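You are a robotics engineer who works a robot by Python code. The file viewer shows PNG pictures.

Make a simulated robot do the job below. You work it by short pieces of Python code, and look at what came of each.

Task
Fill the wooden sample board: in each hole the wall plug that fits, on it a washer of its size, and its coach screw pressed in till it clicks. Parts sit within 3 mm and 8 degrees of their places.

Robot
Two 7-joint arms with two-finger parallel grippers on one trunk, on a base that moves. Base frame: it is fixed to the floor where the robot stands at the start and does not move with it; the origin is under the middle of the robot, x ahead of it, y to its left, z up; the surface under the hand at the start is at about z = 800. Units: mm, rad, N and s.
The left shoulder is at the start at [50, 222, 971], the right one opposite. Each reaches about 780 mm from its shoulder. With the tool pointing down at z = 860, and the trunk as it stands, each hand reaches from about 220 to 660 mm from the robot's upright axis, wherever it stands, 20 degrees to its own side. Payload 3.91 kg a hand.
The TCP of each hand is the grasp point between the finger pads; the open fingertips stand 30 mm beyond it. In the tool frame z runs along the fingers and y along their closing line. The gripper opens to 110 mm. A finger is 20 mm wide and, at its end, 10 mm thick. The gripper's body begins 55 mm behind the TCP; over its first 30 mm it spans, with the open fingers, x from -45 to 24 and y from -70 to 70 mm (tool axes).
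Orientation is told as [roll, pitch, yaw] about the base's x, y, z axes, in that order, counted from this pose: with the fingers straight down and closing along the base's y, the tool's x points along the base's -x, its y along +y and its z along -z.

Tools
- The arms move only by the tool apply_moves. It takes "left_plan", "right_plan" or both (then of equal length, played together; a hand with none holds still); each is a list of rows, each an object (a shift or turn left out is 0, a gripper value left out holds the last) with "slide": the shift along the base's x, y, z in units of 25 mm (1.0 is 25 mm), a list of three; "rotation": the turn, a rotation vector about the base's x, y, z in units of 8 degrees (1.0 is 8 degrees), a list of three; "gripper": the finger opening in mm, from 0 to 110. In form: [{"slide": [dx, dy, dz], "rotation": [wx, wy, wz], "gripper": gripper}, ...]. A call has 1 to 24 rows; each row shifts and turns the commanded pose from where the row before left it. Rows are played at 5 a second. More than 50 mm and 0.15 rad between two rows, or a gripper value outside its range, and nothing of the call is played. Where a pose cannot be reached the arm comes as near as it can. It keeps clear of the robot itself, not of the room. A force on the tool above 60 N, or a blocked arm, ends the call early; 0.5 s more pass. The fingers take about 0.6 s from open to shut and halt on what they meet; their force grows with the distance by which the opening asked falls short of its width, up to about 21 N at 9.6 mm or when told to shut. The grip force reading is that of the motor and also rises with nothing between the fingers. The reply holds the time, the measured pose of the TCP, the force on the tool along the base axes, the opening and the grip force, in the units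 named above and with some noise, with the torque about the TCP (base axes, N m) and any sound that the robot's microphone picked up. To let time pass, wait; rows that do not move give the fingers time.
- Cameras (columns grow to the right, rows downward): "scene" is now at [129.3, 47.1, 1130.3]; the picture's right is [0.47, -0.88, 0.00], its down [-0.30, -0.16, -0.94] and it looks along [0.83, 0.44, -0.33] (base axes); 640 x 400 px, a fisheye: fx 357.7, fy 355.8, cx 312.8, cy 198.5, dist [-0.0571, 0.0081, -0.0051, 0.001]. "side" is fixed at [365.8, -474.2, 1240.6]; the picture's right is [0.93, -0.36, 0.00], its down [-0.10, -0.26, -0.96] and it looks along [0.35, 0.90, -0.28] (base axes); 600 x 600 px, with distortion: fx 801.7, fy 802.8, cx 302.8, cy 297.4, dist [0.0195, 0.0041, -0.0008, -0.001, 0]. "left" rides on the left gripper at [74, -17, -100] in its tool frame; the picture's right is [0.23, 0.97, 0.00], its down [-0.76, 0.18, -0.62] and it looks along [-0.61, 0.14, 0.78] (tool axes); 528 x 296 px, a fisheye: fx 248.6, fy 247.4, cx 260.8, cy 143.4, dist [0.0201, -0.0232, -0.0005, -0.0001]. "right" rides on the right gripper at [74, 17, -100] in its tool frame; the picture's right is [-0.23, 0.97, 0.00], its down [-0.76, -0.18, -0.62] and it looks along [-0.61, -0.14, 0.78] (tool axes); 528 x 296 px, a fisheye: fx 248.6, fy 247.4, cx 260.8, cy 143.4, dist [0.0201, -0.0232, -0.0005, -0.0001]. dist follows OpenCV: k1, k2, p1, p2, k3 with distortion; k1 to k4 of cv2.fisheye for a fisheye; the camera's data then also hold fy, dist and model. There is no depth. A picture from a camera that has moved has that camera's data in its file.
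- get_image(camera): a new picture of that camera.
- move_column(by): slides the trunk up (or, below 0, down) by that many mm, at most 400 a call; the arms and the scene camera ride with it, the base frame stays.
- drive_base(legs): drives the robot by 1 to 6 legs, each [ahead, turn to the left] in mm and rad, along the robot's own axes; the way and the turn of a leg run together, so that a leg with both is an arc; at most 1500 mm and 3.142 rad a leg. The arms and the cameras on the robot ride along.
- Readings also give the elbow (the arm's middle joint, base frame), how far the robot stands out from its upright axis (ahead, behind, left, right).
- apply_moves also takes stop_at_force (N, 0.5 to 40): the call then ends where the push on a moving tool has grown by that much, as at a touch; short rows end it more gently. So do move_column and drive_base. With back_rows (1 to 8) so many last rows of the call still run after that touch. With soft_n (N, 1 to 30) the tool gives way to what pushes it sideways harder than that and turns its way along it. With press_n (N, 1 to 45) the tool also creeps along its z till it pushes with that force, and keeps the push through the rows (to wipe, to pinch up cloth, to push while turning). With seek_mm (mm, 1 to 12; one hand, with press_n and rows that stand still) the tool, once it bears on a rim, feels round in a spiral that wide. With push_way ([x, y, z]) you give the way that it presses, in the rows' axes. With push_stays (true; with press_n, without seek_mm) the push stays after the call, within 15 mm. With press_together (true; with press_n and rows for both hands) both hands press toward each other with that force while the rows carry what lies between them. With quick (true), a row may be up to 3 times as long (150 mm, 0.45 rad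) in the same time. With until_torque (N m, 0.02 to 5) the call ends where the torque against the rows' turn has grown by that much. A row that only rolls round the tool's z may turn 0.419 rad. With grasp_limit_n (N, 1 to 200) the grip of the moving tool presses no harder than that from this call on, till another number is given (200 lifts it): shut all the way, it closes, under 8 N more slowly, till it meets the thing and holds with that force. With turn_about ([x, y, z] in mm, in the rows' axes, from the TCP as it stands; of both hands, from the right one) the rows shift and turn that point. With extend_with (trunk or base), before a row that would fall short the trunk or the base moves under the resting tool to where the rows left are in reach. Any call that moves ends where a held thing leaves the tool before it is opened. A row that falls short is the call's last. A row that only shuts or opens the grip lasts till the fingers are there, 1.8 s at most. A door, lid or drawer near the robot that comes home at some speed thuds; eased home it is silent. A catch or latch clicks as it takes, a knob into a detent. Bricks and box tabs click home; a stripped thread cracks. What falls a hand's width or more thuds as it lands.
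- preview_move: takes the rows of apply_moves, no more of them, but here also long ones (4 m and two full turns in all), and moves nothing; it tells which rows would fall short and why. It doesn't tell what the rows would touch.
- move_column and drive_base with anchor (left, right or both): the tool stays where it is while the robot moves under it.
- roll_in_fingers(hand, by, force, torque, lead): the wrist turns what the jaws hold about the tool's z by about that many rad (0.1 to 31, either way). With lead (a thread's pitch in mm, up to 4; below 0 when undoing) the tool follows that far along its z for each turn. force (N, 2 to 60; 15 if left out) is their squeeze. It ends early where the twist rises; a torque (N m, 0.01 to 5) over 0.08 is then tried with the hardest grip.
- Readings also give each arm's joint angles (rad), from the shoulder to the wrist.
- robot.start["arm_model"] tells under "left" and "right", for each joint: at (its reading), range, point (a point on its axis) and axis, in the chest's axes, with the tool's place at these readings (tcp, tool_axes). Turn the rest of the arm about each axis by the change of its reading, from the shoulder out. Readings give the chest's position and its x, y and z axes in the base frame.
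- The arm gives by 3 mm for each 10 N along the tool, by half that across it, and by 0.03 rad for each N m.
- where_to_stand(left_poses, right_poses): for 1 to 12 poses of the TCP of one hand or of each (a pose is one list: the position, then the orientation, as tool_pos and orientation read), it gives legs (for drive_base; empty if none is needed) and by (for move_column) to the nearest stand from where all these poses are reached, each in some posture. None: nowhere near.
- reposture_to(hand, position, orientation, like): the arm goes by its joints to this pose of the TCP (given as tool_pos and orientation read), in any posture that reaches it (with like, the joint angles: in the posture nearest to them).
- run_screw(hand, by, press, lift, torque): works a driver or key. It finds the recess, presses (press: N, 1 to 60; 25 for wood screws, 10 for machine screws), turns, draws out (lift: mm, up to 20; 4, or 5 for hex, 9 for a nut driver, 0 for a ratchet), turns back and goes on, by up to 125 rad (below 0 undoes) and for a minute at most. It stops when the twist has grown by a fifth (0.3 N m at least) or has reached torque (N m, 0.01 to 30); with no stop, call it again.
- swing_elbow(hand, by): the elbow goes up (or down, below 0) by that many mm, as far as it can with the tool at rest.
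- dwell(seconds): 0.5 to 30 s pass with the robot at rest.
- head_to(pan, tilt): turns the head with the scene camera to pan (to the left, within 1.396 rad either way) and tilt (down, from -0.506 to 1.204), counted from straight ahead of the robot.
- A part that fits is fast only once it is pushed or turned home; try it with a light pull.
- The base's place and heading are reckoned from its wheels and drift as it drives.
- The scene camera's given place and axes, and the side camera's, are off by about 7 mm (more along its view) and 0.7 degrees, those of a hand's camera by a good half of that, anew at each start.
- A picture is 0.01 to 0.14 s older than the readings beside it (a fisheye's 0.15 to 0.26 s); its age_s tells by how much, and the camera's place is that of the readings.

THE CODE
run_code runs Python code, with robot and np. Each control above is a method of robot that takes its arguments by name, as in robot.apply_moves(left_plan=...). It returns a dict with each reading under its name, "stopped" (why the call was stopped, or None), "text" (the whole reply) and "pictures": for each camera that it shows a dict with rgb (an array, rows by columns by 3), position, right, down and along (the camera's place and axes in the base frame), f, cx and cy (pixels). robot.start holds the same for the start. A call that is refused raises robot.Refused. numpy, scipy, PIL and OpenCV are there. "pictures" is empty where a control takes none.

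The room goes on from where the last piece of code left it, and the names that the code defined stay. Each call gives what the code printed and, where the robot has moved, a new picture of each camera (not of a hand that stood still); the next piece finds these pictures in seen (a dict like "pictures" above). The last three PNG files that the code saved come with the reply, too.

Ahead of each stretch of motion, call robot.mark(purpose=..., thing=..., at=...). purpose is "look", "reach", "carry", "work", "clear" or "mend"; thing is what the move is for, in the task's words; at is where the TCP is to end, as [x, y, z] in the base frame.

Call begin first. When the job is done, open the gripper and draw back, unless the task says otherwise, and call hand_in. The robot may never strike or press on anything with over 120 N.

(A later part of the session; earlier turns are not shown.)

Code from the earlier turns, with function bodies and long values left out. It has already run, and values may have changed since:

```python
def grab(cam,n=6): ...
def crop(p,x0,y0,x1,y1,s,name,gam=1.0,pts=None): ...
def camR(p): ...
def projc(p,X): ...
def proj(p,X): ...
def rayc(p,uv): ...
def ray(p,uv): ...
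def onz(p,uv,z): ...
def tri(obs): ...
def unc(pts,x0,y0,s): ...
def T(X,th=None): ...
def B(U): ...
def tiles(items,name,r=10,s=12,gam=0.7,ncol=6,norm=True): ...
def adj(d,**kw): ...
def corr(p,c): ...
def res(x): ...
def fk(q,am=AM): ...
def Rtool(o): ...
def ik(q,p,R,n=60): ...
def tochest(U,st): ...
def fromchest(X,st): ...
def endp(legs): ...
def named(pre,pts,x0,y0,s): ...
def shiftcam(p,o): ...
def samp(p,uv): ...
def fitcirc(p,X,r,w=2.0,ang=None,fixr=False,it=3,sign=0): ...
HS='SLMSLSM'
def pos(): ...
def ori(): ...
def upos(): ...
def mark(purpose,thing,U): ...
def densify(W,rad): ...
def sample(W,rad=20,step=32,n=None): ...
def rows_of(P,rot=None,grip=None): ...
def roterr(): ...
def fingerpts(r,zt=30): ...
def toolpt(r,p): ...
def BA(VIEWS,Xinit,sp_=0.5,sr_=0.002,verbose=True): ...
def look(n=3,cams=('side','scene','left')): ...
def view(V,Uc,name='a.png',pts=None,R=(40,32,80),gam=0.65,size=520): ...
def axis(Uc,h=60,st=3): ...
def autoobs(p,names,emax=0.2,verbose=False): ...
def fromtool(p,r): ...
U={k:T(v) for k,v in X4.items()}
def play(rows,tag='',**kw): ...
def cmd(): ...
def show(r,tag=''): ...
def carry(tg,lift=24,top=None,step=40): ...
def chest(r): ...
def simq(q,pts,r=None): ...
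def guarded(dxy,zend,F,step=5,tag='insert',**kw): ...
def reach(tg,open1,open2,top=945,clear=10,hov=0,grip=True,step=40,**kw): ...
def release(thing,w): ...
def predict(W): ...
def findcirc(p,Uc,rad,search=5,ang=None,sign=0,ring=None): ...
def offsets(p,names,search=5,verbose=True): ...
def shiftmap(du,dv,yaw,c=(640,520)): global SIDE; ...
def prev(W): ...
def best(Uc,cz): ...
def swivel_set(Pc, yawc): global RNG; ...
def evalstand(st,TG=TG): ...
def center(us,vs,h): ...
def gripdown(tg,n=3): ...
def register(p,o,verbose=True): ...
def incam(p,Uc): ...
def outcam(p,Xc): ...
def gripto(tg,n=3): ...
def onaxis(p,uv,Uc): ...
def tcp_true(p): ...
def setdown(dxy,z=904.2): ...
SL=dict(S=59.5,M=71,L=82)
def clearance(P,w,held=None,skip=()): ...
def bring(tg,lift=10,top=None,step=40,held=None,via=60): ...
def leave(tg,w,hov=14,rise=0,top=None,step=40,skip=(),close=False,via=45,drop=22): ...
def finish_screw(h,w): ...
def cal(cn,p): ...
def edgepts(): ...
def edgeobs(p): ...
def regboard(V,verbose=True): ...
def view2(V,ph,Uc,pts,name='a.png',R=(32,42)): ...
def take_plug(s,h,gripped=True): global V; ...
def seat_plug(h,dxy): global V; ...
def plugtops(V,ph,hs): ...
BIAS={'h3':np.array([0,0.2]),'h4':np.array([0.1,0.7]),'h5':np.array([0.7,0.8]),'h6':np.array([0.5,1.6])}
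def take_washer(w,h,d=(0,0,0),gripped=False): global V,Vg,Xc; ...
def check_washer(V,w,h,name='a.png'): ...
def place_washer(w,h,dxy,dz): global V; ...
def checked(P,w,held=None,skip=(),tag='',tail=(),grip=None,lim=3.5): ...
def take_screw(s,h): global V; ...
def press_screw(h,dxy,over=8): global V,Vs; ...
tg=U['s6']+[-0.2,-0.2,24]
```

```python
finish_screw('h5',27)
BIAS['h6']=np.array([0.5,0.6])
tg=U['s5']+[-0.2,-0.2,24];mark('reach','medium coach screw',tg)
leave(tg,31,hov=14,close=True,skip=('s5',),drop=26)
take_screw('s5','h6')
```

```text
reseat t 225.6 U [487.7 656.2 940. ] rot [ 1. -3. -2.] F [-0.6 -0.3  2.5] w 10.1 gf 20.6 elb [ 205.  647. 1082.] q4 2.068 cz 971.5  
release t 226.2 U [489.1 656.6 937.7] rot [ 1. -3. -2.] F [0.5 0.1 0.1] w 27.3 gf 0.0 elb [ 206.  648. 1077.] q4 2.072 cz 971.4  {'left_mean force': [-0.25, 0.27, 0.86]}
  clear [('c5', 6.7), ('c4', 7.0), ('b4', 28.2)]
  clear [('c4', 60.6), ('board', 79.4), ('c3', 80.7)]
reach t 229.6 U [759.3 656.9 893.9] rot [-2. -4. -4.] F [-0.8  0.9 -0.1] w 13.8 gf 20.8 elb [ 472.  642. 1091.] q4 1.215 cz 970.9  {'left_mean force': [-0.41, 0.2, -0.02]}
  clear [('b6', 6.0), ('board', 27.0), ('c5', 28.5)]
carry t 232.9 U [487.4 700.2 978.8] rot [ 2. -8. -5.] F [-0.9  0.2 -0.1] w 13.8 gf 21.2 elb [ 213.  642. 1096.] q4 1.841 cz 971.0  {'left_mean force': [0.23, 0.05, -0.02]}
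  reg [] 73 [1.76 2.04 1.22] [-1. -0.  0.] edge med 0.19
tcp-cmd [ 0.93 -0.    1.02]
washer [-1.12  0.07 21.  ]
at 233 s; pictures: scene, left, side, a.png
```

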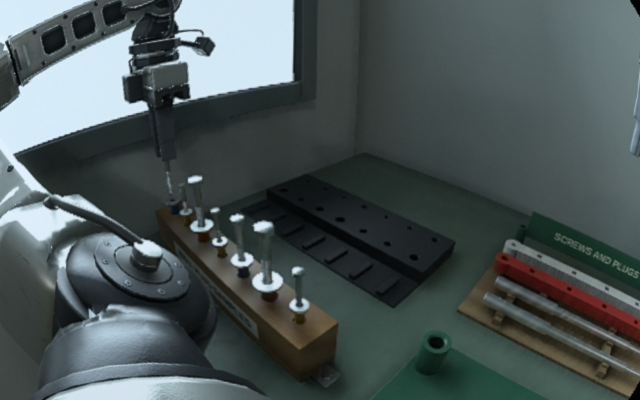

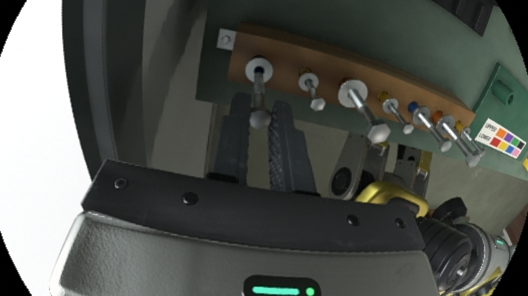

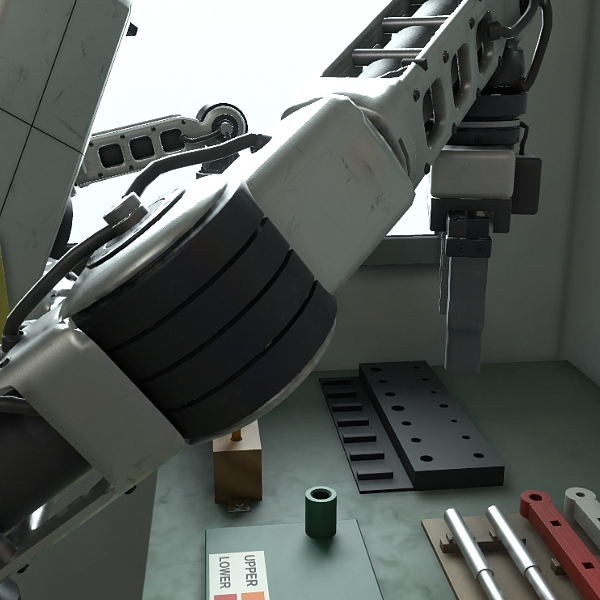

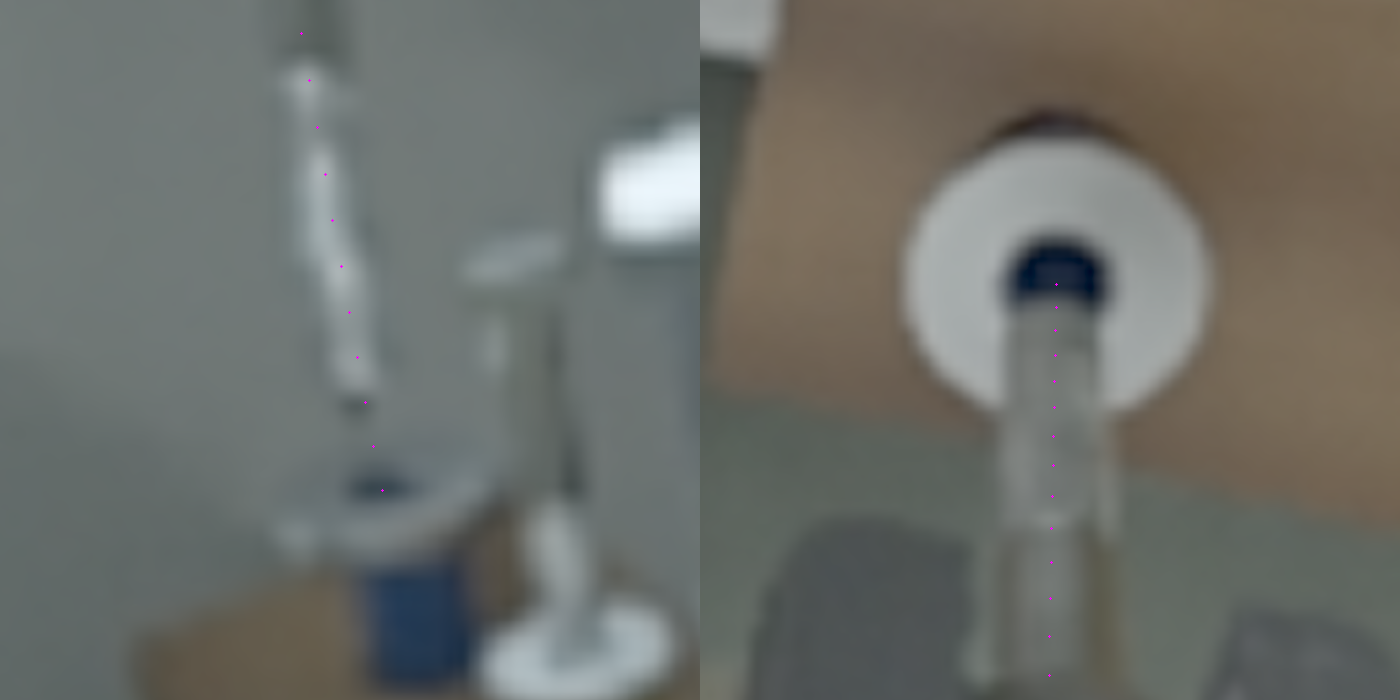

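```python
press_screw('h6',[0.9,0.1])
```

```text
press t 235.1 U [488.8 701.2 951.2] rot [  6. -10.  -2.] F [-0.7 -0.6 11.4] w 13.8 gf 20.9 elb [ 211.  646. 1088.] q4 1.902 cz 971.0  {'left_mean force': [0.14, -0.05, 10.7], 'heard': 'snap'}
  reg [] 69 [0.94 1.17 0.  ] [-0. -1. -2.] edge med 0.17
true z 951.1601559125339 cmd [489.13 702.19 946.  ]
pull t 236.2 U [489.5 700.9 952.4] rot [ 3. -7. -3.] F [-0.3  0.8 -0.7] w 13.8 gf 21.1 elb [ 207.  645. 1091.] q4 1.895 cz 970.9  {'left_mean force': [-0.17, 0.18, -0.58]}
  reg [] 69 [0.33 1.77 0.76] [-0.  0. -1.] edge med 0.10
at 236 s; pictures: scene, left, side, a.png
```

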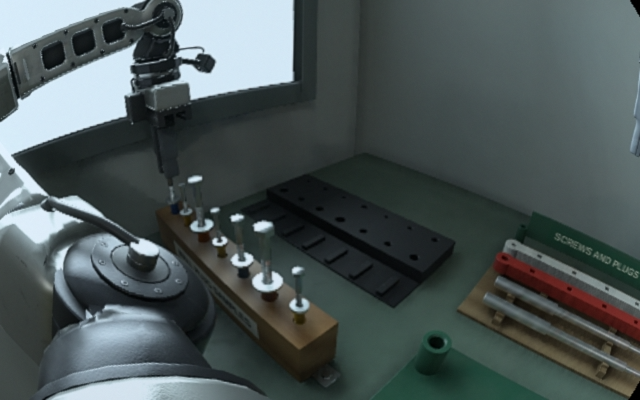

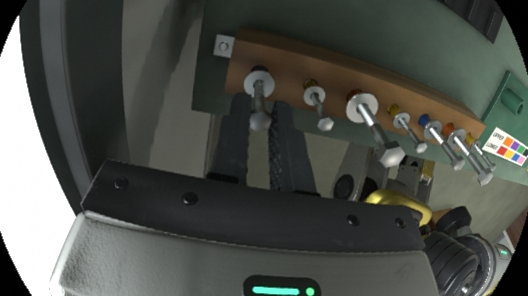

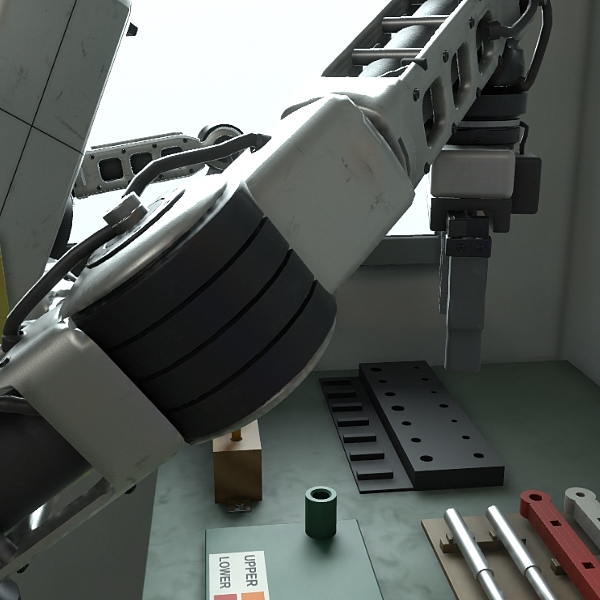

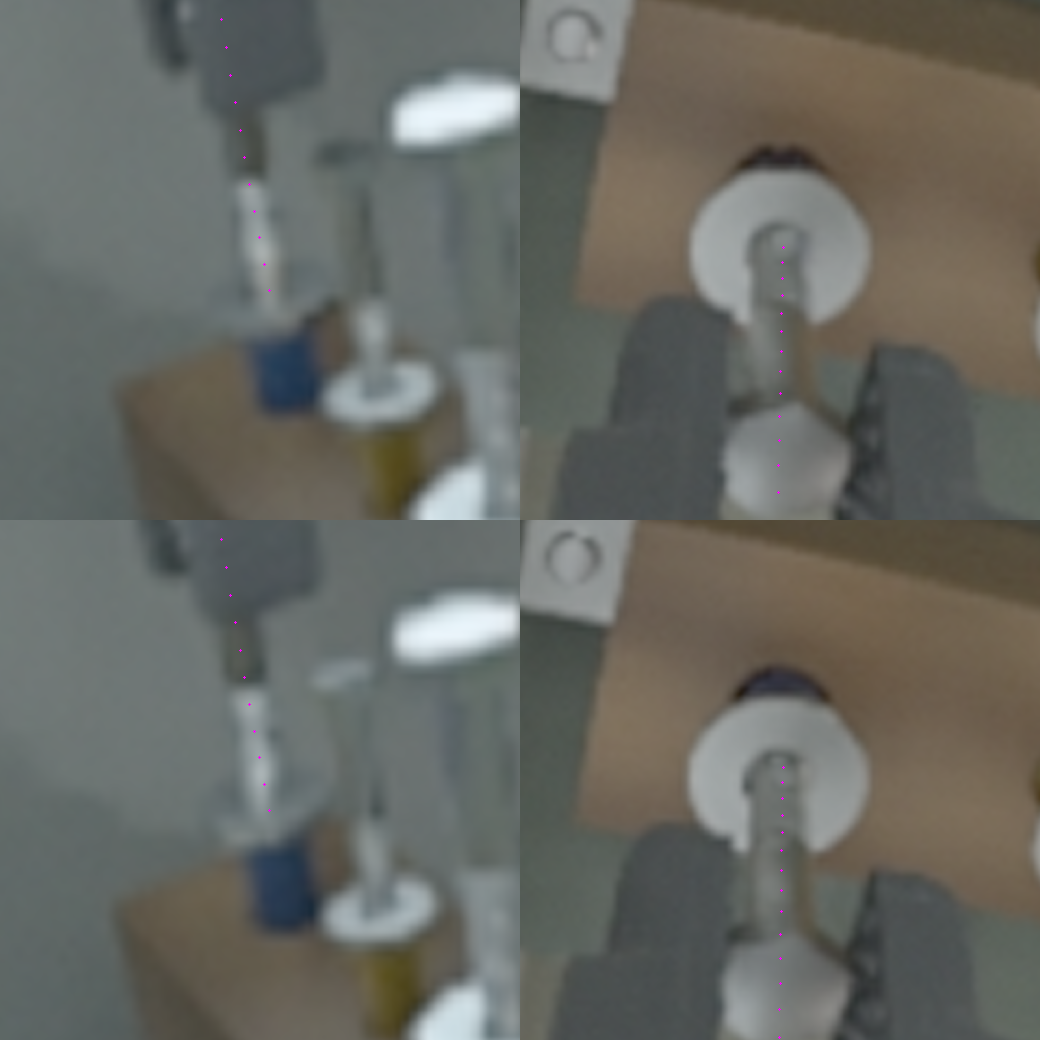

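```python
finish_screw('h6',30)
a=cmd();e=np.array([600,570,1040.]);mark('clear','sample board',e)
P=sample([a,[a[0]+60,a[1],a[2]+35],e],rad=[(45,70)],step=40)
r=checked(P,110,tag='clear',tail=[{},{}],grip={7:110})
VF=look(8,('scene','left'))
pts=np.concatenate([[U['h%d'%i]+[0,0,z] for z in (0,21,21+SL[HS[i]]-19)] for i in range(7)])
ps=register(VF['scene'],offsets(VF['scene'],['q0','q1','q2','q3','q4'],3,verbose=False))
crop(VF['scene'],150,155,345,340,6,'a.png',0.65,proj(ps,B(pts)))
q=proj(VF['left'],B(pts));print(q.min(0),q.max(0))
crop(VF['left'],130,40,400,190,5.6,'b.png',0.7,q)
for i in range(7):
    rad=dict(S=9.1,M=12.1,L=15.1)[HS[i]];c=U['h%d'%i]+[0,0,21]
    Y1=findcirc(VF['left'],c,rad,3);Y2=findcirc(ps,c,rad,3)
    X,er=tri([(VF['left'],proj(VF['left'],B(Y1[0]))),(ps,proj(ps,B(Y2[0])))]);print(i,HS[i],T(X)-U['h%d'%i],er,round(2*Y1[1],1))
```

```text
reseat t 236.8 U [489.7 700.2 950.3] rot [ 5. -7. -3.] F [0.1 0.9 1.5] w 13.8 gf 20.9 elb [ 209.  647. 1092.] q4 1.901 cz 971.0  
release t 237.4 U [488.7 701.1 950. ] rot [ 5. -7. -3.] F [ 0.7 -0.1  0. ] w 29.8 gf 0.0 elb [ 209.  647. 1092.] q4 1.902 cz 970.9  {'left_mean force': [-0.23, 0.09, 0.2]}
  clear [('c6', 5.9), ('c5', 13.9), ('b5', 39.7)]
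  clear [('c4', 52.0), ('c6', 57.7), ('c3', 65.6)]
clear t 239.9 U [ 598.8  568.8 1039.3] rot [ 1. -4. -3.] F [-0.6  0.5  0.2] w 109.8 gf 0.0 elb [ 330.  637. 1155.] q4 1.765 cz 971.0  {'left_mean force': [0.25, -0.45, -0.08]}
  reg ['q0', 'q4'] [-1.41 -2.07  0.12] [ 1.  1. -1.] rms px 0.11
[127.91 103.49] [345.52 175.12]
0 S [-0.33 -0.7  20.89] [0.11 0.17] 18.0
1 L [-1.42 -0.51 20.93] [0.14 0.19] 30.7
2 M [-0.12 -0.75 20.94] [0.2  0.25] 24.2
3 S [-1.08 -0.66 21.27] [0.13 0.14] 18.0
4 L [-0.78 -0.29 21.36] [0.18 0.18] 30.2
5 S [-1.35 -0.71 21.6 ] [0.18 0.17] 18.1
6 M [-2.03  1.1  20.53] [0.56 0.51] 21.3
at 240 s; pictures: scene, left, side, a.png, b.png
```

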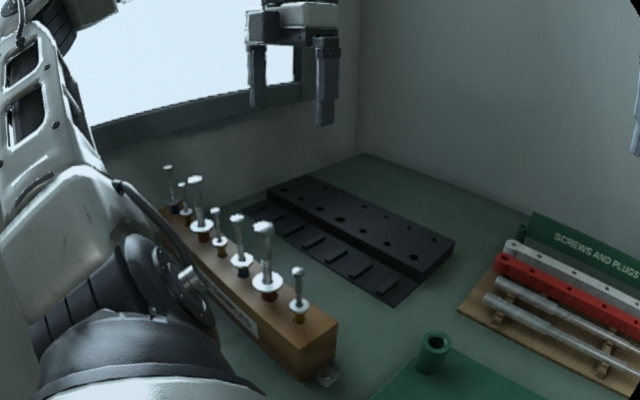

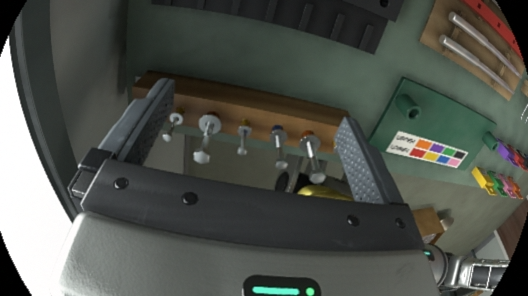

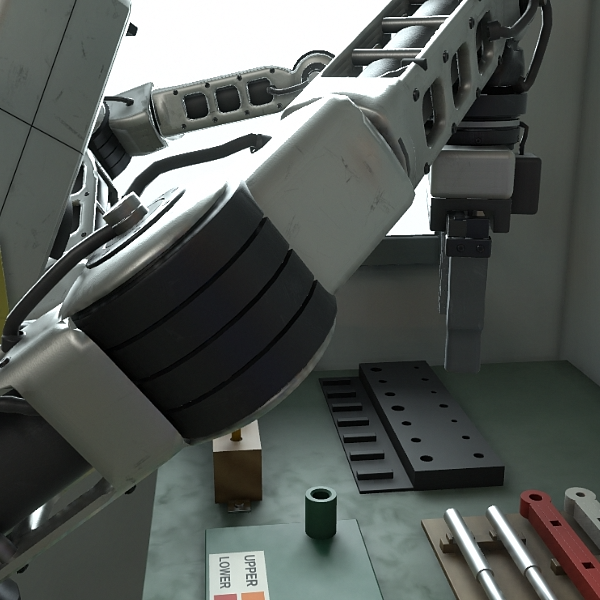

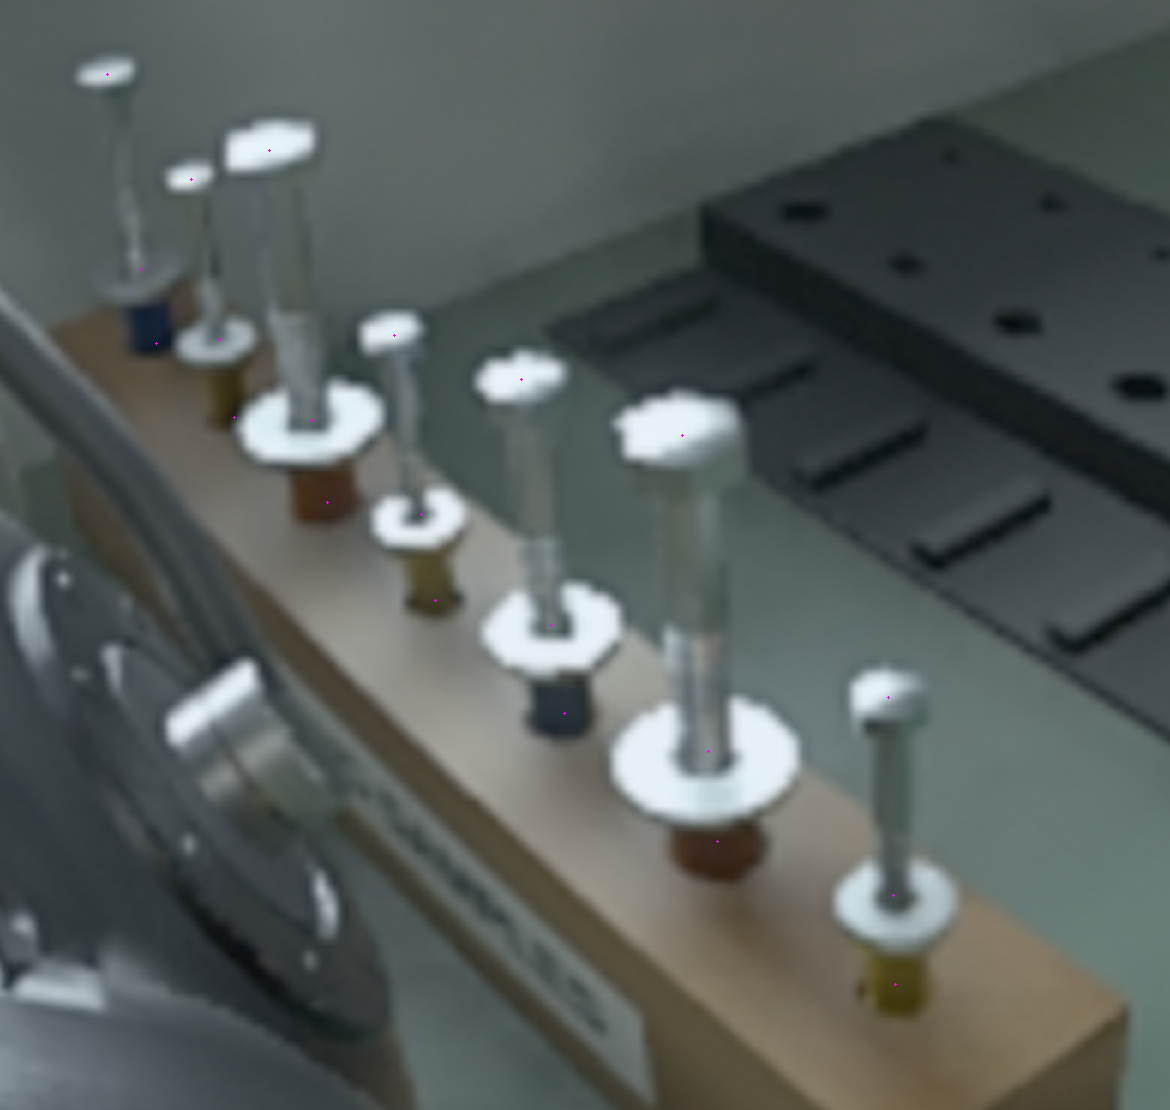

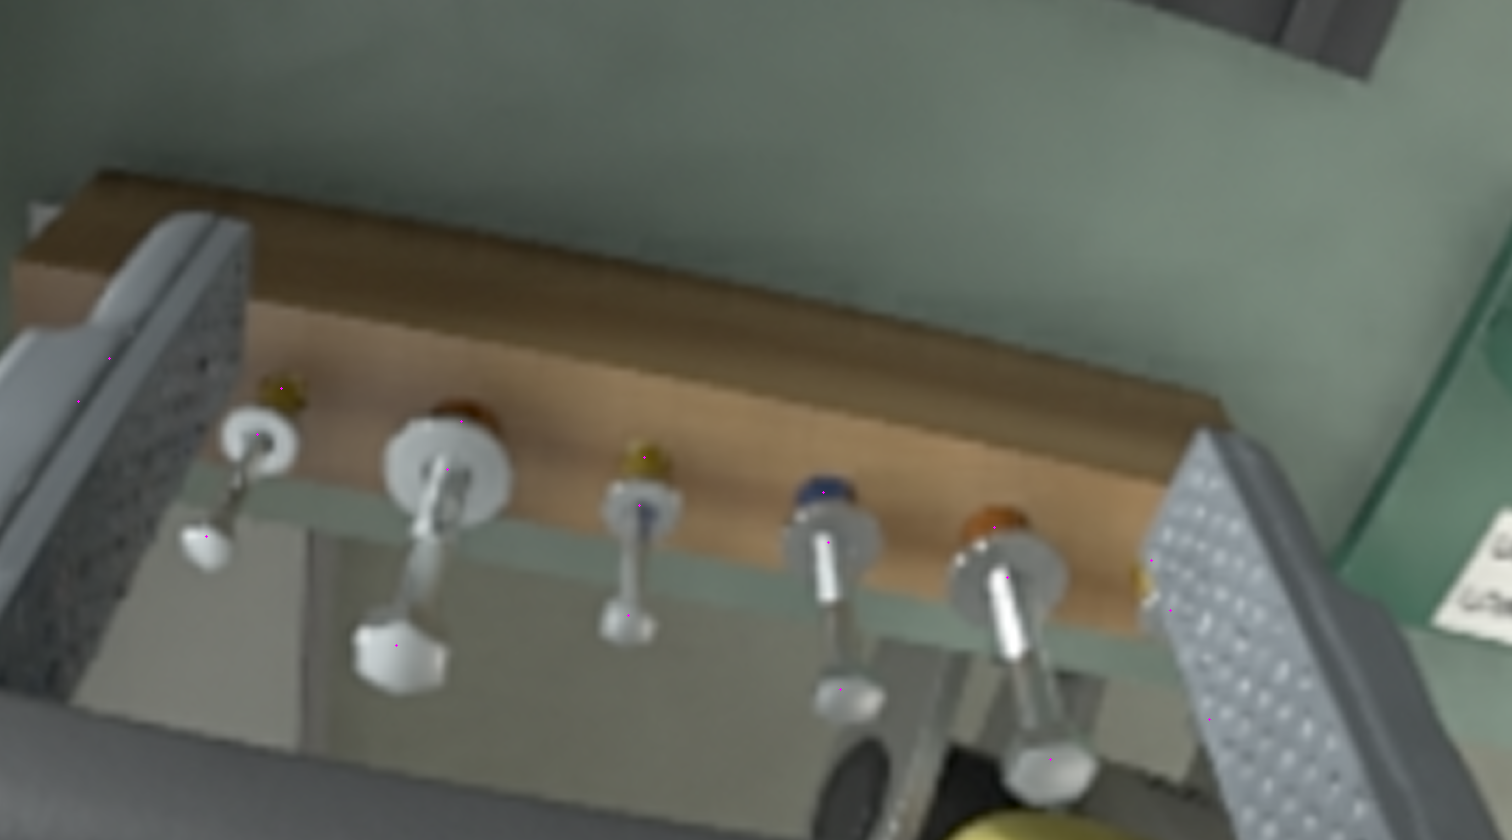

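Request:
hand_in()

```text
Handed in.
```

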